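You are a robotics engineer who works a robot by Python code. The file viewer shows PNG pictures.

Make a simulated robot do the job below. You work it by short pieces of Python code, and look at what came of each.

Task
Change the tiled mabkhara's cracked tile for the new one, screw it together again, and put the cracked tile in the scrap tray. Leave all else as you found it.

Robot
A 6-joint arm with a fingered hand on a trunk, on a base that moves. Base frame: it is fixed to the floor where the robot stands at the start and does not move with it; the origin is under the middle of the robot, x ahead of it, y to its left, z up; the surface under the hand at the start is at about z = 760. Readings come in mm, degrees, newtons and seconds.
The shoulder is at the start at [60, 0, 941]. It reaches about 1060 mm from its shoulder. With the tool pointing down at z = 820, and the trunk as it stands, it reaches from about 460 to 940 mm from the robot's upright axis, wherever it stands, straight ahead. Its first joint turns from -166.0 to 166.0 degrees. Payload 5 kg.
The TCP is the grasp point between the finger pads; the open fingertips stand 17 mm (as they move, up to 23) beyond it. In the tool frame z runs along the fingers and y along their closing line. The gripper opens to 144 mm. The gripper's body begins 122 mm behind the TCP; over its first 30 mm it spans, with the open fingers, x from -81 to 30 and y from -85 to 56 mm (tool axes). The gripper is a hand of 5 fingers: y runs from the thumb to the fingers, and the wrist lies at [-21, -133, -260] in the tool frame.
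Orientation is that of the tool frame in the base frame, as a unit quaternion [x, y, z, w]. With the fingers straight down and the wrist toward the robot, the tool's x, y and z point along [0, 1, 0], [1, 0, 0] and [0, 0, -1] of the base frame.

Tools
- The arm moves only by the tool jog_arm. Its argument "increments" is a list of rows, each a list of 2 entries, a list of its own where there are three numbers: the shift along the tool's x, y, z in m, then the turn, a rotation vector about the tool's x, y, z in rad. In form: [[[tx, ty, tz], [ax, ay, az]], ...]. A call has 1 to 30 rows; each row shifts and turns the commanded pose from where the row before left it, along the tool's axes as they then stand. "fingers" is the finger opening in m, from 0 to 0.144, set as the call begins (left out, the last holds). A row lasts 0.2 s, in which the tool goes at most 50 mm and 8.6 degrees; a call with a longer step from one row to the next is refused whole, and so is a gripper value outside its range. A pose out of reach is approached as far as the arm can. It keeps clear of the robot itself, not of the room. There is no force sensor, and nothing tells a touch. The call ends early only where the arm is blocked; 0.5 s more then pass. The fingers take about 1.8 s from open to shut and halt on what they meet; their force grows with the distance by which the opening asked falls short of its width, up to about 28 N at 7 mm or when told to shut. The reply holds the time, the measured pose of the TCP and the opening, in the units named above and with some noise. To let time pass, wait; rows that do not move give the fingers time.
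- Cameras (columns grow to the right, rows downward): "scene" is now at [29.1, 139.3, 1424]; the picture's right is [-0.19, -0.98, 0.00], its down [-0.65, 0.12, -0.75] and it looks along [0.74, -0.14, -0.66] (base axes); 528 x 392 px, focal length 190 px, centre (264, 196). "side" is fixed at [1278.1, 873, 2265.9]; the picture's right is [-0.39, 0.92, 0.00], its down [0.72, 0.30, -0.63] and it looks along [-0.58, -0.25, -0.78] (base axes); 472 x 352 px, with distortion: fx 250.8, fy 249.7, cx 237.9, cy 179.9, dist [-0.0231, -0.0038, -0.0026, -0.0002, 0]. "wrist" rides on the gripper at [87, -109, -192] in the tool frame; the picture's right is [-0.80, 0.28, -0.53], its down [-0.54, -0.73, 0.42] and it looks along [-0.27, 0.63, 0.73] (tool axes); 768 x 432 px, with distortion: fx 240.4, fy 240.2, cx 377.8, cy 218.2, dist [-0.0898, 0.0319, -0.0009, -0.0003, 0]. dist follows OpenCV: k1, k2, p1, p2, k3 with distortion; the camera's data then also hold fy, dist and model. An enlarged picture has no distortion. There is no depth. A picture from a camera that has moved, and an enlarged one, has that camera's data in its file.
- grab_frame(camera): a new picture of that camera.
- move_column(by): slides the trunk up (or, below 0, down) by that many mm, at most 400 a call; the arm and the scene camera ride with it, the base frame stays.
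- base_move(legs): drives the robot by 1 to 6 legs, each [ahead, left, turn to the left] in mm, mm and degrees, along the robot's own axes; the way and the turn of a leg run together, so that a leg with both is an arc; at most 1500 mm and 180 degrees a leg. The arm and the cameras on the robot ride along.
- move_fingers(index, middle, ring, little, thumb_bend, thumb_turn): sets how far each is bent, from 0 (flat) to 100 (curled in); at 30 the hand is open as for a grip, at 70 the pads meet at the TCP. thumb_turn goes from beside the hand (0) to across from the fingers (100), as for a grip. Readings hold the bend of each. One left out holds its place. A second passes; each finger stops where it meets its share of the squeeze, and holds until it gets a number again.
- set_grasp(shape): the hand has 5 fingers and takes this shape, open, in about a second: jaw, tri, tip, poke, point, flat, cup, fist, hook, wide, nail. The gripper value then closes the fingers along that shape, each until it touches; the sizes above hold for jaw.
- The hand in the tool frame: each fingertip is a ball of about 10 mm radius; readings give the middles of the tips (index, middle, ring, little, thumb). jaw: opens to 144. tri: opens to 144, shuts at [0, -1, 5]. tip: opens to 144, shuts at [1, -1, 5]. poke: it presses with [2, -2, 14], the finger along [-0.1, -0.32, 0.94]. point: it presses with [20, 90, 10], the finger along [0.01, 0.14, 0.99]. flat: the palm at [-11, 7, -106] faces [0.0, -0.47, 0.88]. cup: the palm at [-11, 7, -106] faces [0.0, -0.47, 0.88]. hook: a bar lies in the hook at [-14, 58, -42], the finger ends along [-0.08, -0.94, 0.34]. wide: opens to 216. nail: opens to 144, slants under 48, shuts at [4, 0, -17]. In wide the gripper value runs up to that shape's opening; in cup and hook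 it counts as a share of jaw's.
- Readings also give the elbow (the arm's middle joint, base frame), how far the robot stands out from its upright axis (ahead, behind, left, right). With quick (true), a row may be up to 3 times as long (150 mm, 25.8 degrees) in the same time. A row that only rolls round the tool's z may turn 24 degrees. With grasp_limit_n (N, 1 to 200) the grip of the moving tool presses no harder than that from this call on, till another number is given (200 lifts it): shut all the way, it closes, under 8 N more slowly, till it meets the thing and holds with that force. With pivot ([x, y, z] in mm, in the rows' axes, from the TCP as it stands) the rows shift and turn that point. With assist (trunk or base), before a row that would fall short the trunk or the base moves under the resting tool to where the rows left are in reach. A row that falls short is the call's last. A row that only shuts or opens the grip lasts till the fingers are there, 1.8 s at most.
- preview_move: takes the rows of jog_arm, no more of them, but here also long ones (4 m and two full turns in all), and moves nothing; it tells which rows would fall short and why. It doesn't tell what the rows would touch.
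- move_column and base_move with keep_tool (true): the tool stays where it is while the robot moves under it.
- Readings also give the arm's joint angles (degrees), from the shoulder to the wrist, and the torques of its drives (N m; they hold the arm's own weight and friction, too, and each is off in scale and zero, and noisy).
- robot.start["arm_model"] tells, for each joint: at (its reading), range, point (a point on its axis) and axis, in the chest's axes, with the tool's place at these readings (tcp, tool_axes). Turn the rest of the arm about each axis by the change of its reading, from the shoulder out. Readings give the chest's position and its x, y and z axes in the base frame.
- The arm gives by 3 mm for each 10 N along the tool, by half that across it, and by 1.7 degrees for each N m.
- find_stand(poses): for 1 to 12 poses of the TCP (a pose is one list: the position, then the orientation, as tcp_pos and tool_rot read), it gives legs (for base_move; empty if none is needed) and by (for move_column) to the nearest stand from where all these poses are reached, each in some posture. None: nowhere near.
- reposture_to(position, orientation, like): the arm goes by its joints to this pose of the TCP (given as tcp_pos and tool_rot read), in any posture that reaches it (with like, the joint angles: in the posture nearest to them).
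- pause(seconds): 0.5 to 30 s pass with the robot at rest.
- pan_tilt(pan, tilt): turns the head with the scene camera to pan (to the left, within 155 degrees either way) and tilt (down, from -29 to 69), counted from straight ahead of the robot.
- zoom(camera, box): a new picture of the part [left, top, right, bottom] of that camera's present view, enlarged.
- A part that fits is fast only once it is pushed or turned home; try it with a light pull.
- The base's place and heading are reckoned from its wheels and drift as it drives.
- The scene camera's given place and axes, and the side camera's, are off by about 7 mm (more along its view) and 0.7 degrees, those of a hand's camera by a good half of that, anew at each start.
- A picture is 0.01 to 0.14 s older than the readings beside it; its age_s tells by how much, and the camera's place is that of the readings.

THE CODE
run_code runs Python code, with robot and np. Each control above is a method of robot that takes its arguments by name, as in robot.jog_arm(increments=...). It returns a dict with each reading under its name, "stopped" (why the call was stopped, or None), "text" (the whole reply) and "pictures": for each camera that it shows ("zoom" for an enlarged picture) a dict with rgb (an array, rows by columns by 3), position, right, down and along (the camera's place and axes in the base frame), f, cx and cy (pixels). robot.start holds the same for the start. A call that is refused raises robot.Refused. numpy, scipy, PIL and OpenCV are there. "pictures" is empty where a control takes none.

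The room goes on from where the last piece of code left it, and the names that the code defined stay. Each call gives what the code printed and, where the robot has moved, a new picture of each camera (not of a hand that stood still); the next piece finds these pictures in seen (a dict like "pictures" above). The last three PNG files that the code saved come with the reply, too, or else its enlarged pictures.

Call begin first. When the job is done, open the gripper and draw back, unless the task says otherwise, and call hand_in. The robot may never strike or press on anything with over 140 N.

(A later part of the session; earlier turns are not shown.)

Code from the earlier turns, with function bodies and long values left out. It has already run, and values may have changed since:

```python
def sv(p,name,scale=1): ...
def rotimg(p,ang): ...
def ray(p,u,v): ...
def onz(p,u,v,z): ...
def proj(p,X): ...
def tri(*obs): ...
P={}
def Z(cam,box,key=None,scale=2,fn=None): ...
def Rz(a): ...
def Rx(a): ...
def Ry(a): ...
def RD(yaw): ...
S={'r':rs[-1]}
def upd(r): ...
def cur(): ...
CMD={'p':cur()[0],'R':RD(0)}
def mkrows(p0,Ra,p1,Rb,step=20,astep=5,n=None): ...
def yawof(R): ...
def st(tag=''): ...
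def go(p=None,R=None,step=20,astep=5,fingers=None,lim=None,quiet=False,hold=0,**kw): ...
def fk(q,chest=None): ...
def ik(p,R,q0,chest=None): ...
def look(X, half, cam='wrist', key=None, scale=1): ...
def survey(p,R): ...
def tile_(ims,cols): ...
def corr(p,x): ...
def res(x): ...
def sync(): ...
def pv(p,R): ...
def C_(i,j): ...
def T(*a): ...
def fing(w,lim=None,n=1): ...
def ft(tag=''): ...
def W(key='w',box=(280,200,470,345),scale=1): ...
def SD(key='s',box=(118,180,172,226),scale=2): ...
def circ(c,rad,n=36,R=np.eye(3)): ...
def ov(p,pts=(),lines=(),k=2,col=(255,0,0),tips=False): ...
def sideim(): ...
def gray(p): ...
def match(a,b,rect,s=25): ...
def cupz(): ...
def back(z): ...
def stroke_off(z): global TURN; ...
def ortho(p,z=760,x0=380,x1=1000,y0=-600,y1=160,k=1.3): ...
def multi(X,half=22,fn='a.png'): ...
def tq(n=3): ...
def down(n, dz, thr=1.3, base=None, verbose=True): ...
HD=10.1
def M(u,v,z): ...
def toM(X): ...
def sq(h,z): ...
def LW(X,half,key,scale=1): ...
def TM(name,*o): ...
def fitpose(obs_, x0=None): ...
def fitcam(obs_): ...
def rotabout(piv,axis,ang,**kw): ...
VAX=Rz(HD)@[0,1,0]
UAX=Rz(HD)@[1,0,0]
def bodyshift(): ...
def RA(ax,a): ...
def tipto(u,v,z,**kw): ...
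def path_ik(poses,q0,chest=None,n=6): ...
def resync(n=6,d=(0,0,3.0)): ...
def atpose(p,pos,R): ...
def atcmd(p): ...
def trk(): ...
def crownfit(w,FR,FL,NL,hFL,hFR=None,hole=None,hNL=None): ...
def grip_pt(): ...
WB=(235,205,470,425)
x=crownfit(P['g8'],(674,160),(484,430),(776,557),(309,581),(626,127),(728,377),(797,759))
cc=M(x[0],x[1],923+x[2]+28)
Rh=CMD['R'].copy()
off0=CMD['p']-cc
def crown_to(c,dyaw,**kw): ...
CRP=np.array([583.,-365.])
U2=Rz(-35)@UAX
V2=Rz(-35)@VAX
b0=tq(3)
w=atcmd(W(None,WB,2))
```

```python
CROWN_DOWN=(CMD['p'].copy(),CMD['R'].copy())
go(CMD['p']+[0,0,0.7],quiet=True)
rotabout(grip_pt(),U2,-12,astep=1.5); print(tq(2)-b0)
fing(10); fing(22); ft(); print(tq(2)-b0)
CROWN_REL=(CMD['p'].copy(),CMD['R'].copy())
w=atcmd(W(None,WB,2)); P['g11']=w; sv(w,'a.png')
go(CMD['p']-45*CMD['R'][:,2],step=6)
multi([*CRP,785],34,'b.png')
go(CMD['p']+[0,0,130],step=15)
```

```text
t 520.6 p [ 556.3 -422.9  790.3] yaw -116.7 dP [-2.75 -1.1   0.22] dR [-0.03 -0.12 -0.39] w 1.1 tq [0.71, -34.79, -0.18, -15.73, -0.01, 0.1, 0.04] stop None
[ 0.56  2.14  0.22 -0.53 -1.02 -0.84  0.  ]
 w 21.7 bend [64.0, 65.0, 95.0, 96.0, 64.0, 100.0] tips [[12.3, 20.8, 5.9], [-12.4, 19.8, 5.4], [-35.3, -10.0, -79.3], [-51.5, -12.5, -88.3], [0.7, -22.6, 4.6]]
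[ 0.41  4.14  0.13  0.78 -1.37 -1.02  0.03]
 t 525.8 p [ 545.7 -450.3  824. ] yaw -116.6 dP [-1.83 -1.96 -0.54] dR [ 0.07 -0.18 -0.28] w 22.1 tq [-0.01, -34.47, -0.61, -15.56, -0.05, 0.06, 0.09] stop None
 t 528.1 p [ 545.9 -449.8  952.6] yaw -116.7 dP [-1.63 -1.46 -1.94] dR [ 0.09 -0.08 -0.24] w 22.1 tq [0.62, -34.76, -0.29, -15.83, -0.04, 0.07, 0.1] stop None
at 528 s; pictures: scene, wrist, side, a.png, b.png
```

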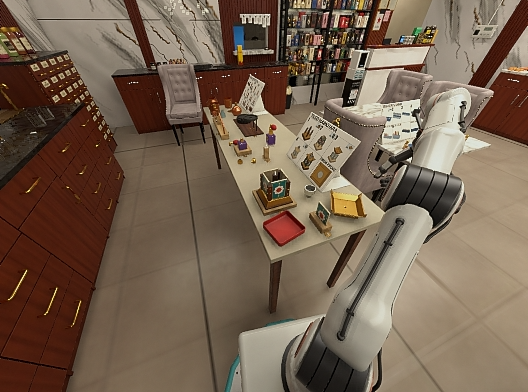

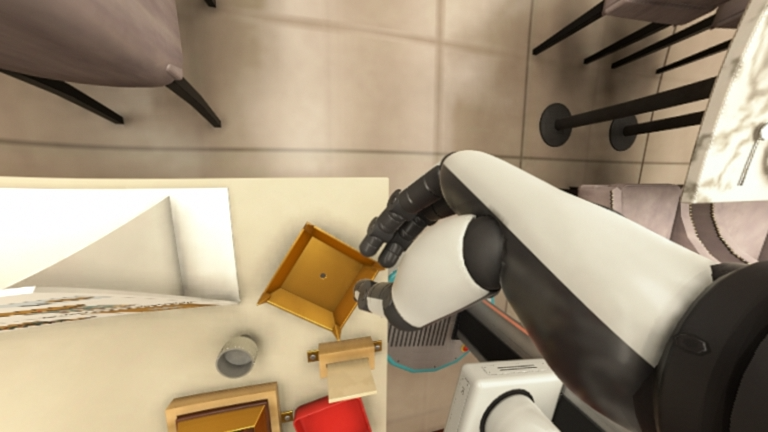

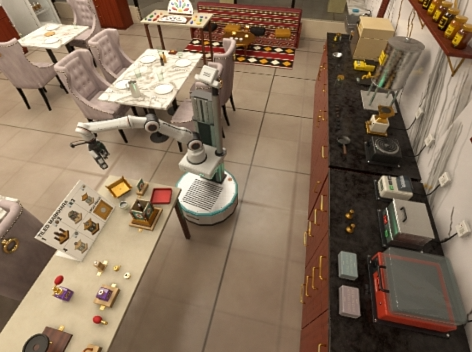

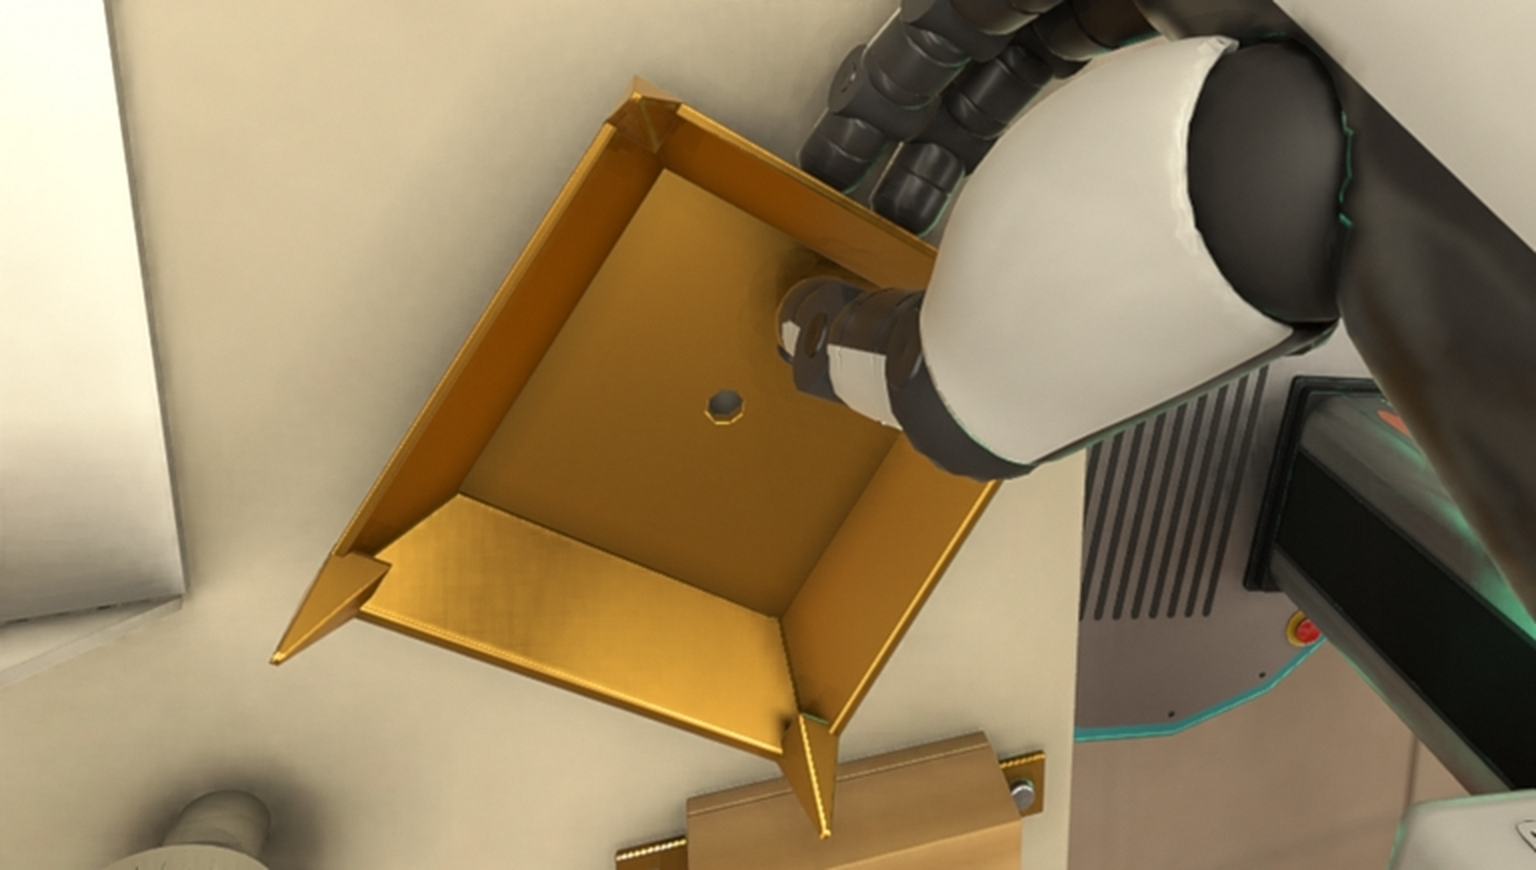

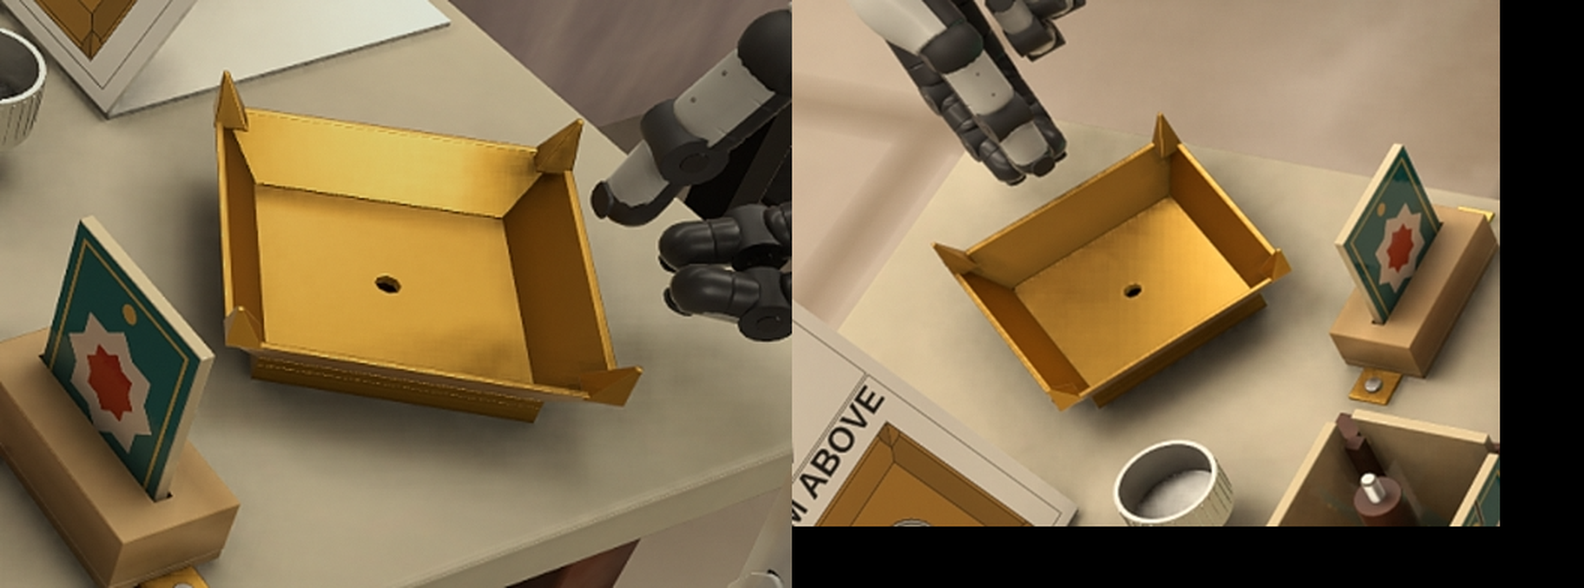

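```python
RT=RD(HD-90)
go([560,-260,1030],RD(-90),step=15,astep=4,quiet=True)
go(M(-70,-30,1010),RT); resync(); 
go(M(-70,-30,1000),RT); upd(robot.pause(seconds=0.5)); P['o1']=atcmd(LW(M(0,10,905),105,'o1',2))
go(M(-30,70,975),RT); upd(robot.pause(seconds=0.5)); P['o2']=atcmd(LW(M(0,20,890),105,'o2',2))
go(M(-130,30,960),RT); upd(robot.pause(seconds=0.5)); P['o3']=atcmd(LW(M(0,20,890),130,'o3',2))
```

```text
t 534.5 p [ 644.6  -87.9 1010.7] yaw -80.1 dP [ 0.25 -1.99  0.7 ] dR [ 0.01 -0.11 -0.23] w 22.1 tq [0.5, -26.09, -0.48, -15.45, -2.49, -1.16, 0.21] stop None
resync [ 0.9  -1.41  0.65] [0.58 0.65 0.83] [ 0.13 -0.18 -0.34]
 t 538.2 p [ 643.2  -87.3 1000.3] yaw -80.1 dP [-1.15 -1.39  0.3 ] dR [ 0.01 -0.11 -0.23] w 22.1 tq [0.56, -24.21, -0.34, -15.65, -2.66, -1.01, 0.09] stop None
 t 540.3 p [664.5  19.5 973.8] yaw -80.0 dP [-1.69 -0.05 -1.2 ] dR [-0.23 -0.02 -0.12] w 22.1 tq [0.61, -27.3, -0.54, -15.76, -2.5, -0.94, 0.15] stop None
 t 542.3 p [571.6 -37.3 959.9] yaw -80.0 dP [-3.15  0.06 -0.1 ] dR [ 0.25 -0.21 -0.12] w 22.1 tq [-0.44, -19.92, -0.24, -15.54, -2.51, -0.65, 0.14] stop None
at 543 s; pictures: scene, wrist, side, o1.png, o2.png, o3.png
```

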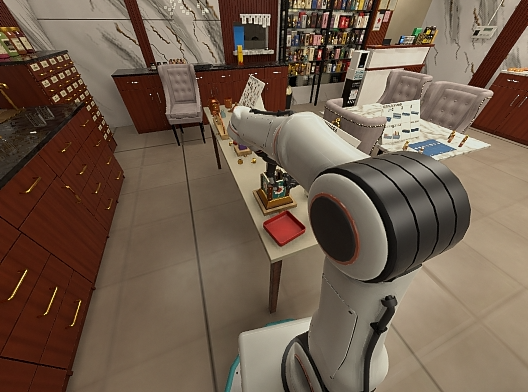

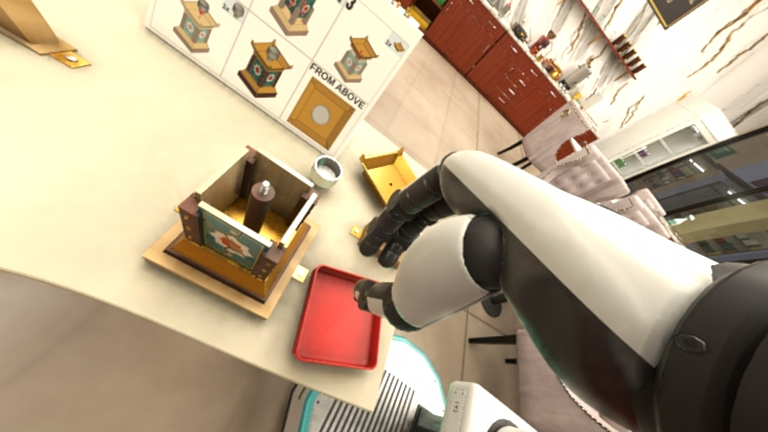

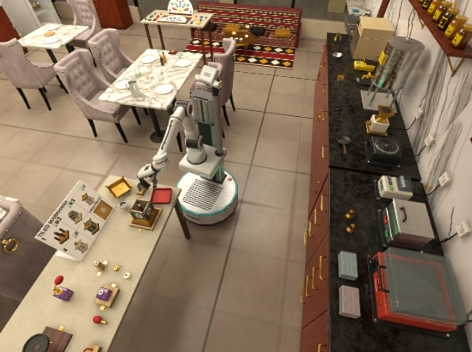

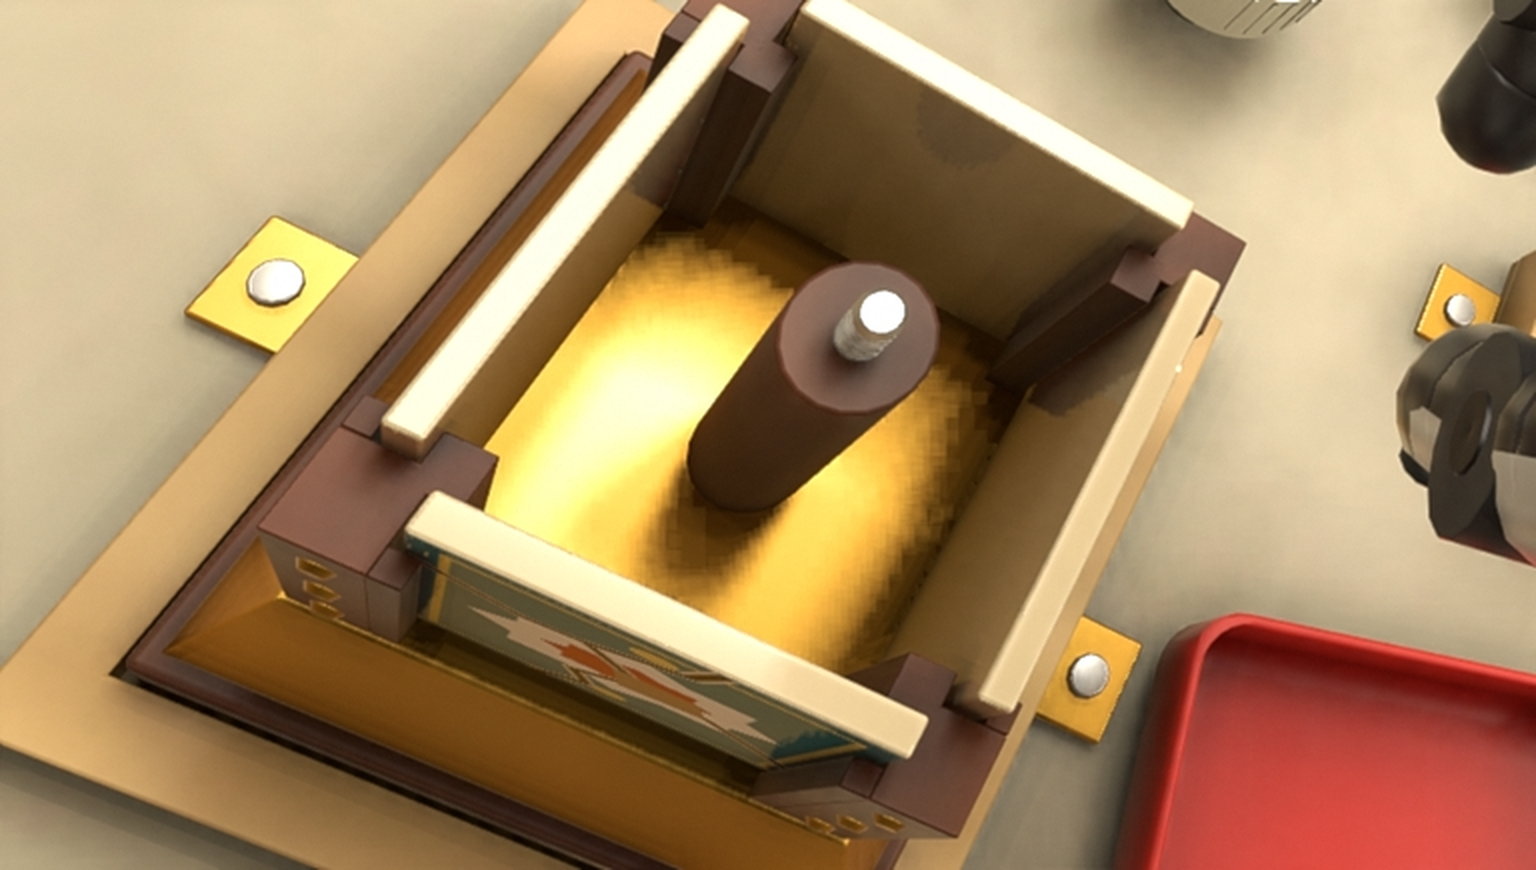

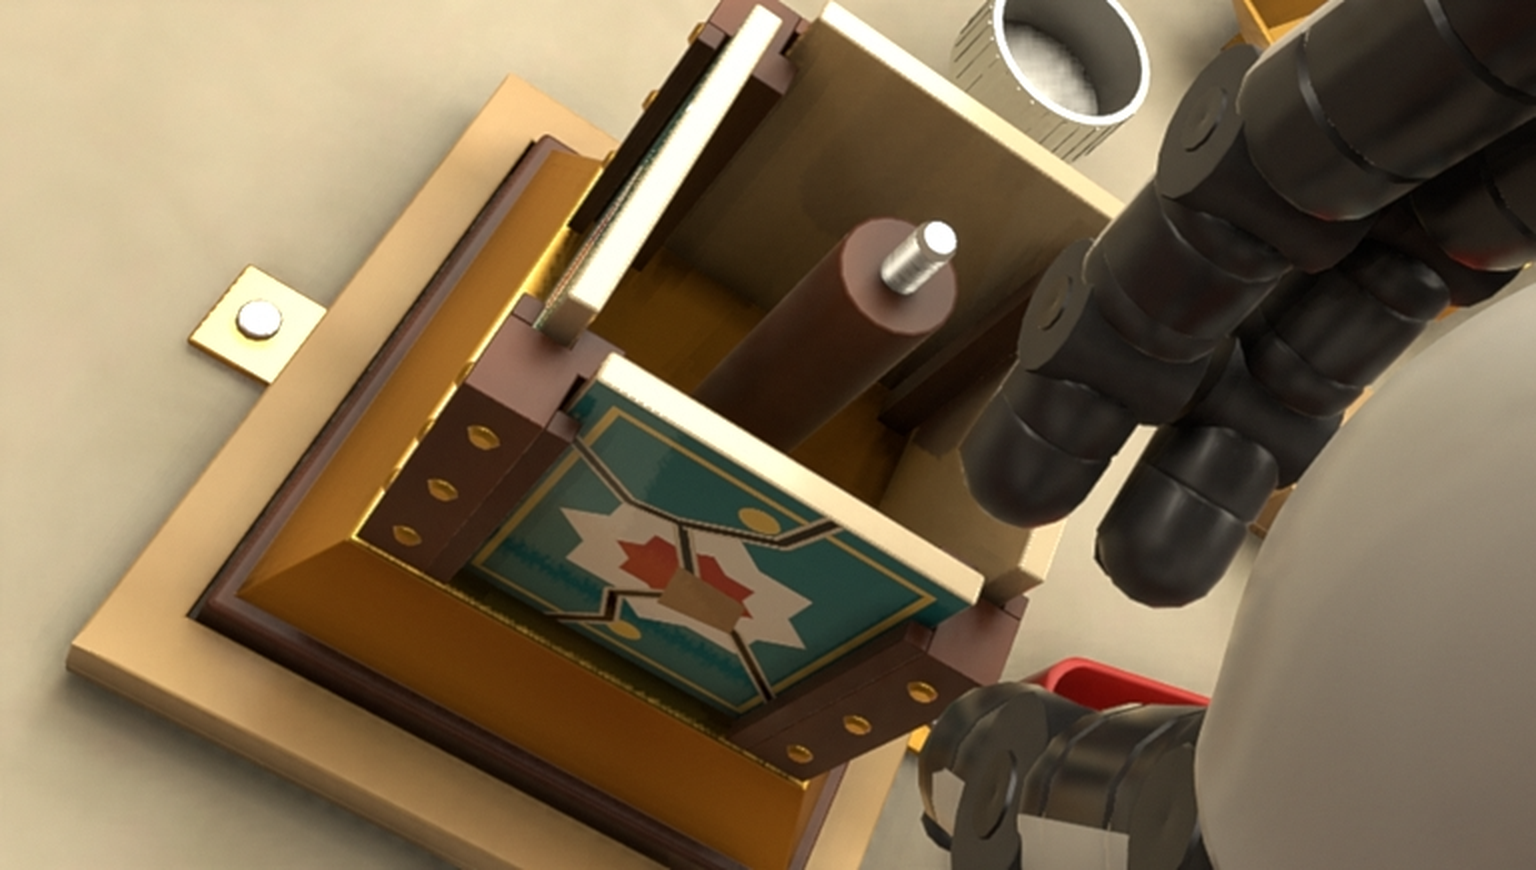

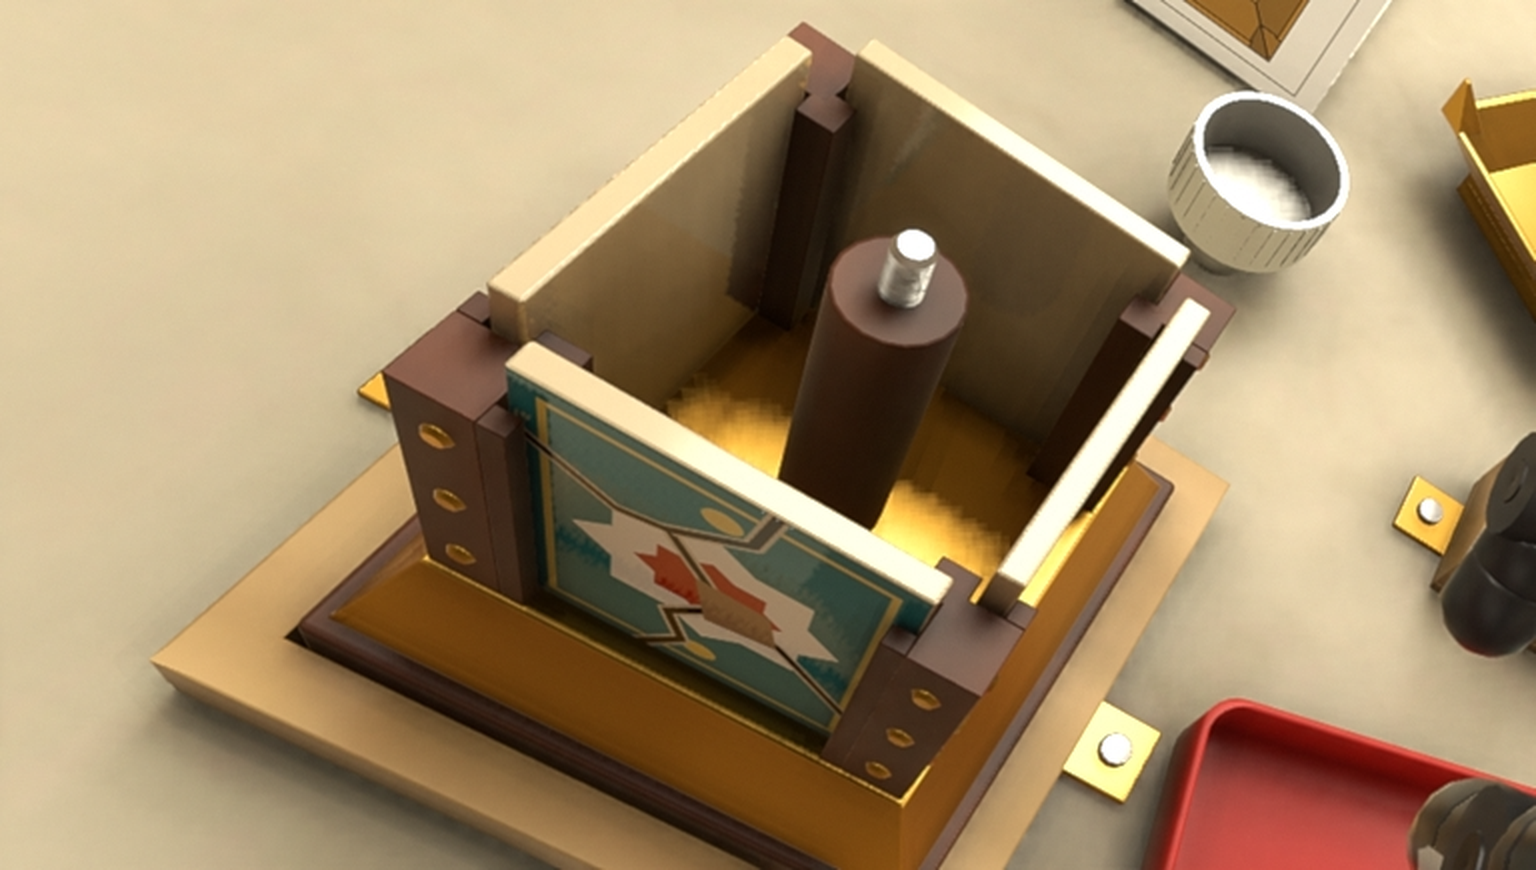

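```python
o1,o2,o3=P['o1'],P['o2'],P['o3']
PTS={'tile FI':[(435,492),(610,355),(532,342)],'tile FO':[(405,528),(595,377),(506,364)],'tile NI':[(928,720),(985,579),(952,579)],'tile NO':[(909,757),(974,605),(937,604)],
'post FL':[(259,527),(466,385),(385,372)],'post NL':[(955,836),None,(980,695)],'stud':[(882,311),(938,238),(915,245)],'cpost':[(858,337),(899,276),(899,292)],
'lipF outer end':[(400,593),(571,443),(505,439)],'lipF outer root':[(366,574),(545,428),(476,420)],'inner FL':[(497,457),None,(592,359)],'inner FR':[(771,93),(782,96),(832,131)],'inner NR':[(1110,283),None,(1120,318)],'inner NL':[(912,654),None,(944,559)],
'plinth FL':[(279,596),(355,539),(427,556)],'plinth NL':[(848,843),(806,785),(903,802)],'post NR':[(1245,244),None,(1236,311)],'post FR':[None,None,(803,23)],'jig FL':[None,(72,645),(150,659)],'J2':[(276,281),(260,318),None],'J1':[(1089,674),None,(1115,748)],
'lipN outer end':[(838,785),(903,645)if 0 else None,(882,643)],'right tile N':[(1193,205),None,(1189,251)],'far tile L out':[(382,419),(570,291),(489,285)]}
for k,v in PTS.items():
    o=[(p,*uv) for p,uv in zip((o1,o2,o3),v) if uv]
    if len(o)>1: TM(k,*o)
print([toM(onz(o1,*uv,920)) for uv in [(779,345),(939,328),(866,262),(852,412)]])
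```

```text
tile FI [ 35.7   41.89 917.1 ] [0.9, 0.6, 0.5]
tile FO [ 35.9   47.03 917.3 ] [0.8, 0.5, 0.3]
tile NI [-37.31  41.99 918.7 ] [0.8, 0.4, 0.5]
tile NO [-37.65  46.93 917.9 ] [0.7, 0.4, 0.4]
post FL [ 51.68  52.35 902.9 ] [0.7, 0.4, 0.4]
post NL [-52.03  52.34 905.7 ] [0.3, 0.3]
stud [  0.08  -0.12 935.8 ] [0.9, 0.5, 0.4]
cpost [ -0.06   0.21 920.4 ] [0.7, 0.4, 0.3]
lipF outer end [ 32.4   52.43 903.6 ] [1.0, 0.7, 0.2]
lipF outer root [ 37.42  52.15 903.4 ] [0.9, 0.6, 0.4]
inner FL [ 32.35  33.34 903.7 ] [0.4, 0.4]
inner FR [ 32.9  -32.57 903.7 ] [1.0, 0.6, 0.5]
inner NR [-33.07 -31.69 905.9 ] [0.4, 0.4]
inner NL [-33.46  33.39 904.8 ] [0.5, 0.5]
plinth FL [ 52.28  52.85 820.6 ] [0.4, 0.5, 0.5]
plinth NL [-53.34  52.37 820.3 ] [1.0, 0.6, 0.5]
post NR [-52.29 -51.22 904.8 ] [0.3, 0.3]
jig FL [ 85.02  85.01 784.8 ] [0.3, 0.3]
J2 [ 97.    -0.01 766.6 ] [0.7, 0.7]
J1 [-94.59   1.   772.5 ] [0.6, 0.6]
lipN outer end [-33.33  52.36 904.8 ] [0.2, 0.2]
right tile N [-37.05 -45.51 920.8 ] [0.4, 0.4]
far tile L out [ 46.49  36.92 917.6 ] [0.7, 0.7, 0.4]
[array([  8.37,   6.35, 920.  ]), array([-10.58,  -6.83, 920.  ]), array([  4.36, -10.42, 920.  ]), array([ -5.95,  10.01, 920.  ])]
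at 543 s; pictures: none, as the robot has not moved
```

```python
fing(15,lim=200)
go(M(-0.8,45,975),RT); go(M(-0.8,45,935),step=6); ft(); b1=tq(2)
ref=SD(None)
def body_lines():
    L=[]
    for su in(1,-1):
        L.append(np.array([M(su*a,b,904) for a,b in [(52.3,52.3),(33,52.3),(33,47.6),(37.5,47.6),(37.5,41.4),(33,41.4),(33,33),(41.4,33)]]))
        L.append(np.array([M(su*52.3,52.3,904),M(su*52.3,52.3,819)]))
    L.append(circ(M(0,0,920),12)); L.append(circ(M(0,0,934),3.2))
    return L
def tile_lines(c,R=None):
    R=Rz(HD) if R is None else R
    f=lambda a,b,z:np.array(c)+R@[a,b,z]
    return [np.array([f(36.75,2.5,0),f(-36.75,2.5,0),f(-36.75,-2.5,0),f(36.75,-2.5,0),f(36.75,2.5,0),f(36.75,2.5,-100),f(-36.75,2.5,-100),f(-36.75,2.5,0)])]
TB=(300,215,430,335)
w=atcmd(W(None,TB,2)); sv(ov(w,lines=body_lines()+tile_lines(M(-0.8,44.5,917.5)),k=1,tips=True),'a.png'); multi(M(0,30,920),24,'b.png')
```

```text
t 545.6 p [698.4   0.7 973.3] yaw -80.0 dP [-0.92  0.64 -1.7 ] dR [-0.02  0.23 -0.12] w 14.3 tq [-0.62, -30.11, -0.32, -15.77, -2.54, -0.99, 0.15] stop None
 t 547.5 p [697.3  -0.6 935.2] yaw -80.0 dP [-2.02 -0.66  0.2 ] dR [ 0.    0.   -0.12] w 14.3 tq [-0.06, -30.59, -0.15, -15.86, -2.59, -0.71, 0.07] stop None
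 w 14.3 bend [66.0, 66.0, 95.0, 96.0, 66.0, 100.0] tips [[12.1, 17.3, 5.7], [-12.1, 18.0, 5.8], [-34.8, -9.6, -79.2], [-51.2, -12.0, -87.6], [-0.3, -18.7, 4.1]]
at 548 s; pictures: scene, wrist, side, a.png, b.png
```

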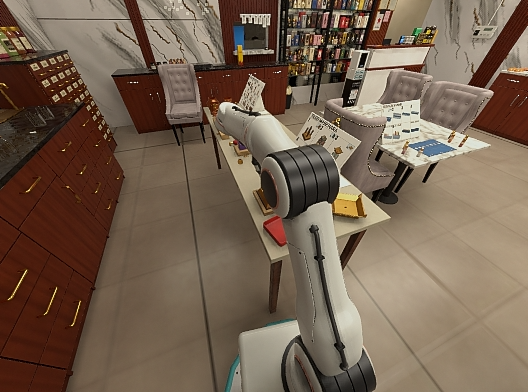

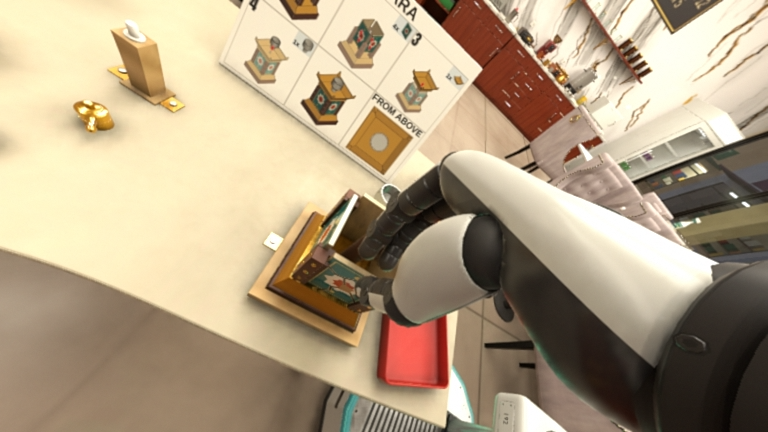

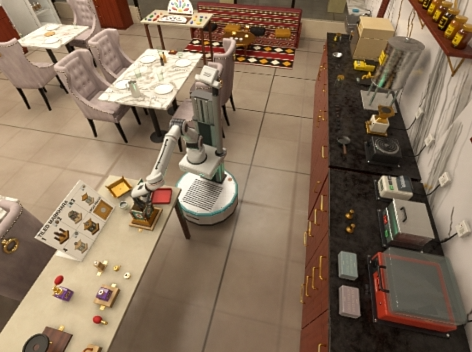

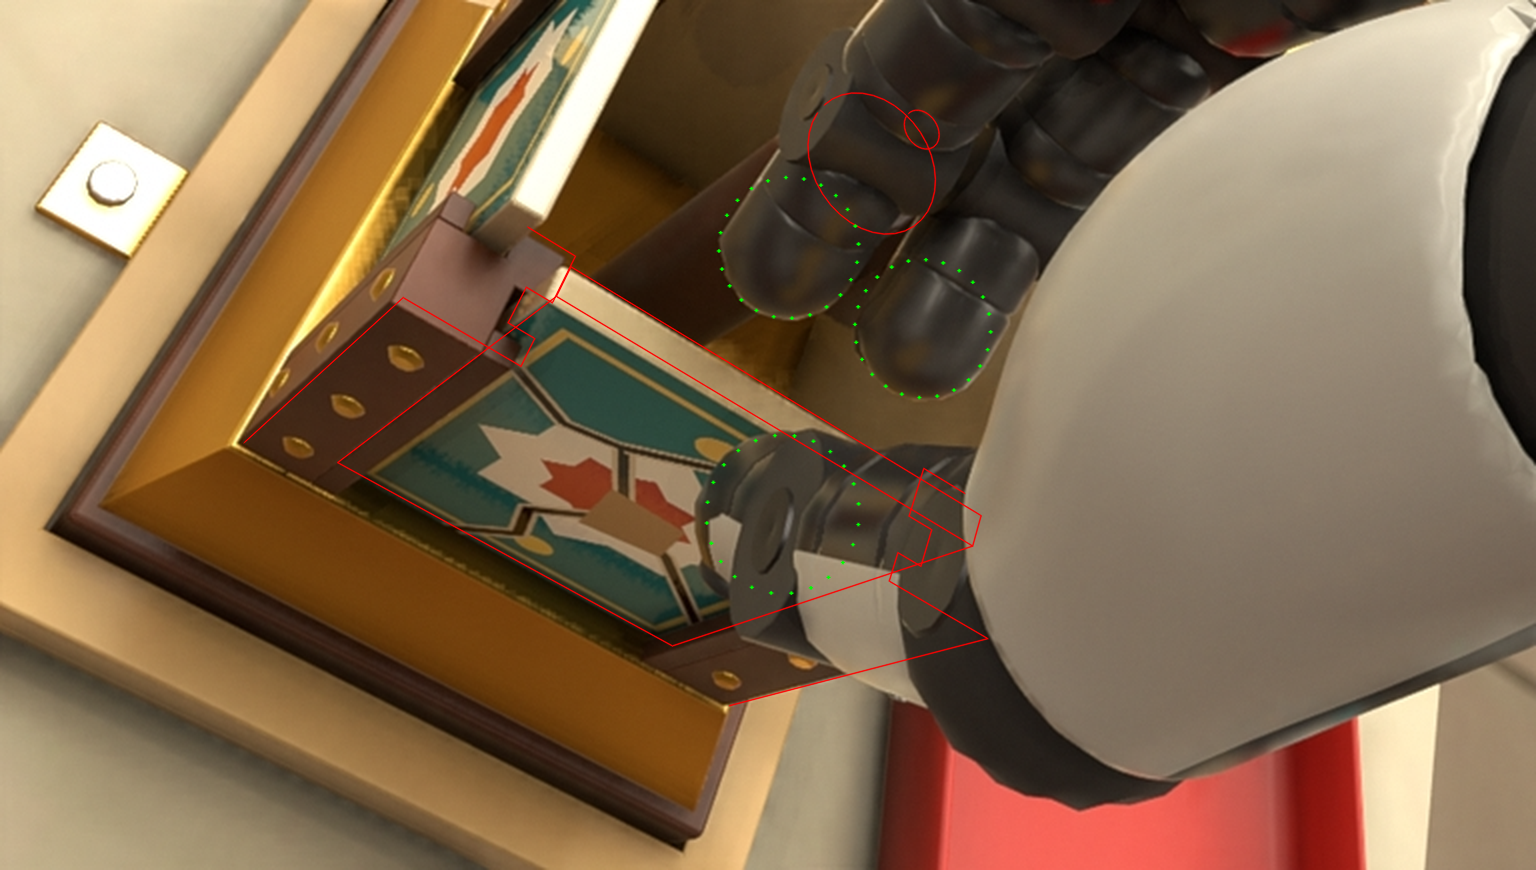

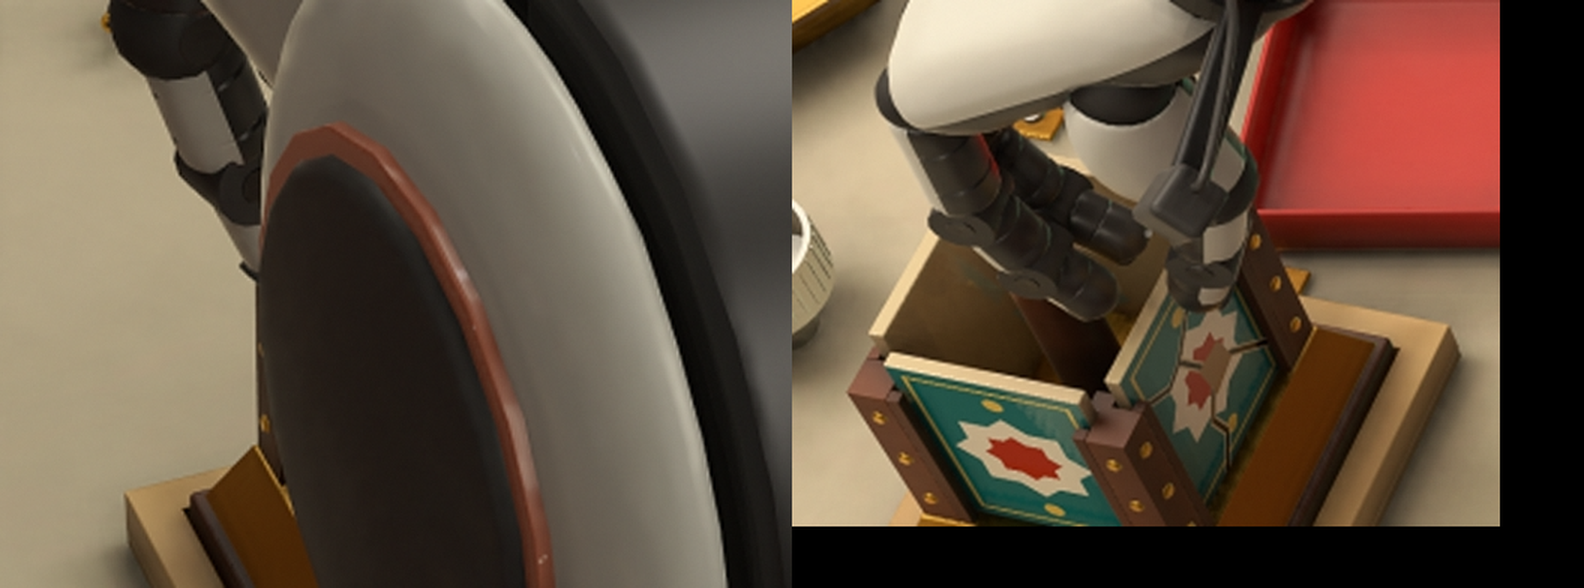

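```python
CMD['p']=CMD['p']-1.3*UAX
for z in (926,921,918,916):
    go(M(-0.8,45,z),step=3,quiet=True); print(z,(tq(2)-b1)[[0,1,3,4,5]],np.array(S['r']['fingertips'])[[0,1,4]].tolist())
fing(8); ft(); fing(0,lim=200); upd(robot.pause(seconds=0.5)); ft(); print((tq(2)-b1)[[0,1,3,4,5]]); st()
w=atcmd(W(None,TB,2)); P['t_grip']=w; sv(ov(w,lines=body_lines()+tile_lines(M(-0.8,44.5,917.5)),k=1,tips=True),'a.png'); SD('s')
```

```text
926 [ 0.09  0.89  0.54 -0.18 -0.75] [[12.1, 17.3, 5.7], [-11.9, 15.6, 5.3], [-0.3, -18.7, 4.1]]
921 [ 1.07  2.56  0.48 -0.26 -1.22] [[12.1, 17.3, 5.7], [-12.0, 17.6, 5.3], [-0.3, -18.7, 4.1]]
918 [ 0.99  3.34  0.35 -0.32 -1.52] [[12.1, 17.3, 5.7], [-11.9, 16.7, 6.2], [-0.3, -18.7, 4.1]]
916 [ 1.18  5.15  1.74  0.07 -1.29] [[12.1, 17.3, 5.7], [-13.3, 16.6, 5.5], [-0.3, -18.7, 4.1]]
 w 8.9 bend [70.0, 70.0, 100.0, 100.0, 68.0, 100.0] tips [[12.1, 12.2, 5.0], [-12.4, 11.2, 3.9], [-35.6, -8.4, -88.1], [-50.9, -10.8, -96.1], [0.7, -10.6, 3.1]]
 w 7.1 bend [70.0, 70.0, 100.0, 100.0, 69.0, 100.0] tips [[12.1, 10.0, 4.7], [-13.2, 10.7, 3.8], [-35.5, -5.6, -92.6], [-52.1, -7.0, -100.2], [0.3, -10.0, 2.9]]
[-0.05  3.64  2.14  0.78 -0.21]
 t 555.7 p [699.   -0.7 918.8] yaw -80.0 dP [-0.32 -0.76  2.8 ] dR [-0.33 -0.14 -0.12] w 7.1 tq [0.0, -26.47, -0.4, -13.77, -1.83, -0.91, 0.17] stop None
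at 556 s; pictures: scene, wrist, side, a.png, s.png
```

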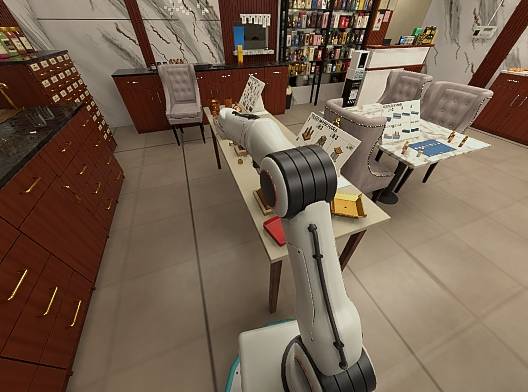

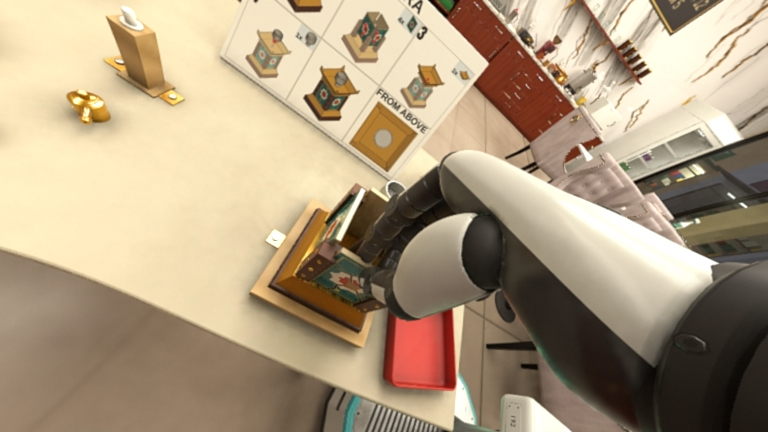

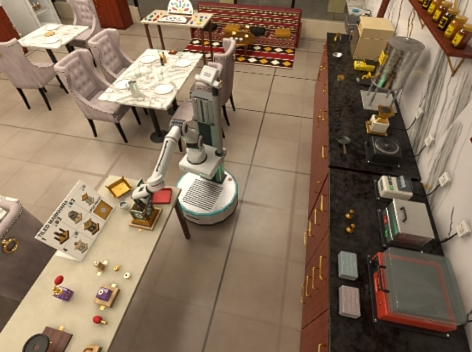

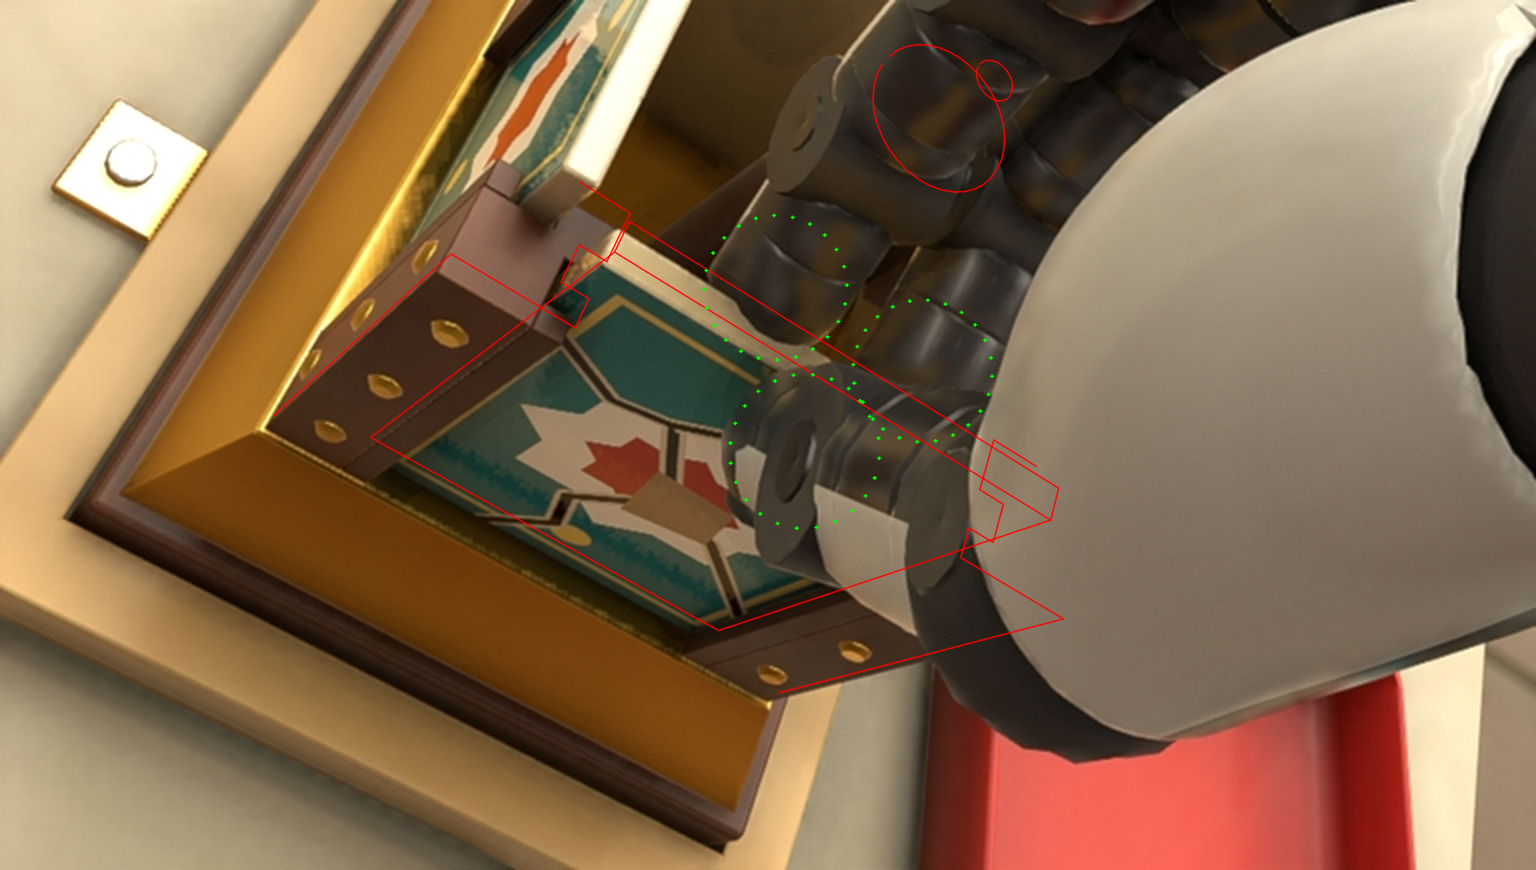

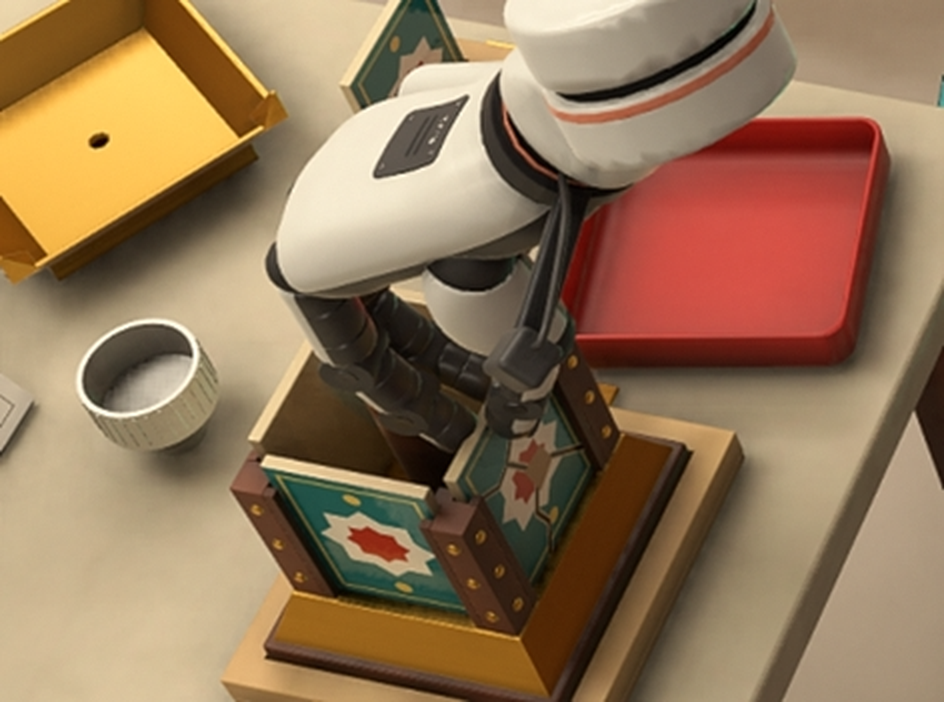

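```python
go(M(-0.8,45,921),step=3,quiet=True); fing(13); go(M(-0.8,45,938),step=4,quiet=True)
RT10=RA(UAX,-10)@RT
go(M(-6.5,45.7,936),RT10,astep=3); b1=tq(3)
for z in (928,922,918,915,912.5):
    go(M(-6.5,45.7,z),step=3,quiet=True); d=tq(2)-b1; print(z,cur()[0][2],d[[0,1,3,4,5]],np.array(S['r']['fingertips'])[[0,1,4]].tolist())
    if d[1]>1.8 or d[5]<-0.5: break
w=atcmd(W(None,TB,2)); sv(ov(w,lines=body_lines()+tile_lines(M(-0.8,44.5,917.5)),k=1,tips=True),'a.png'); SD('s')
```

```text
t 561.1 p [693.6  -2.  936.1] yaw -80.0 dP [ 0.01 -1.75  0.1 ] dR [ 0.07  0.19 -0.09] w 12.7 tq [0.46, -30.36, -0.24, -14.68, -2.87, -0.78, 0.21] stop None
928 927.5 [-0.27  0.06  0.22  0.01  0.06] [[11.9, 15.7, 6.7], [-12.5, 17.5, 6.4], [0.2, -18.3, 4.0]]
922 920.1 [-0.15 -0.17 -0.03 -0.02  0.08] [[11.9, 15.7, 6.7], [-12.5, 17.5, 6.4], [0.2, -18.3, 4.0]]
918 918.2 [ 0.02 -0.29  0.31  0.01  0.11] [[11.9, 15.7, 6.7], [-12.5, 17.5, 6.4], [0.2, -18.3, 4.0]]
915 914.8 [-0.14 -0.1   0.06 -0.    0.17] [[11.9, 15.7, 6.7], [-12.5, 17.5, 6.4], [0.2, -18.3, 4.0]]
912.5 910.8 [-0.09 -0.18  0.22 -0.    0.13] [[11.9, 15.7, 6.7], [-12.5, 17.5, 6.4], [0.2, -18.3, 4.0]]
at 568 s; pictures: scene, wrist, side, a.png, s.png
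```

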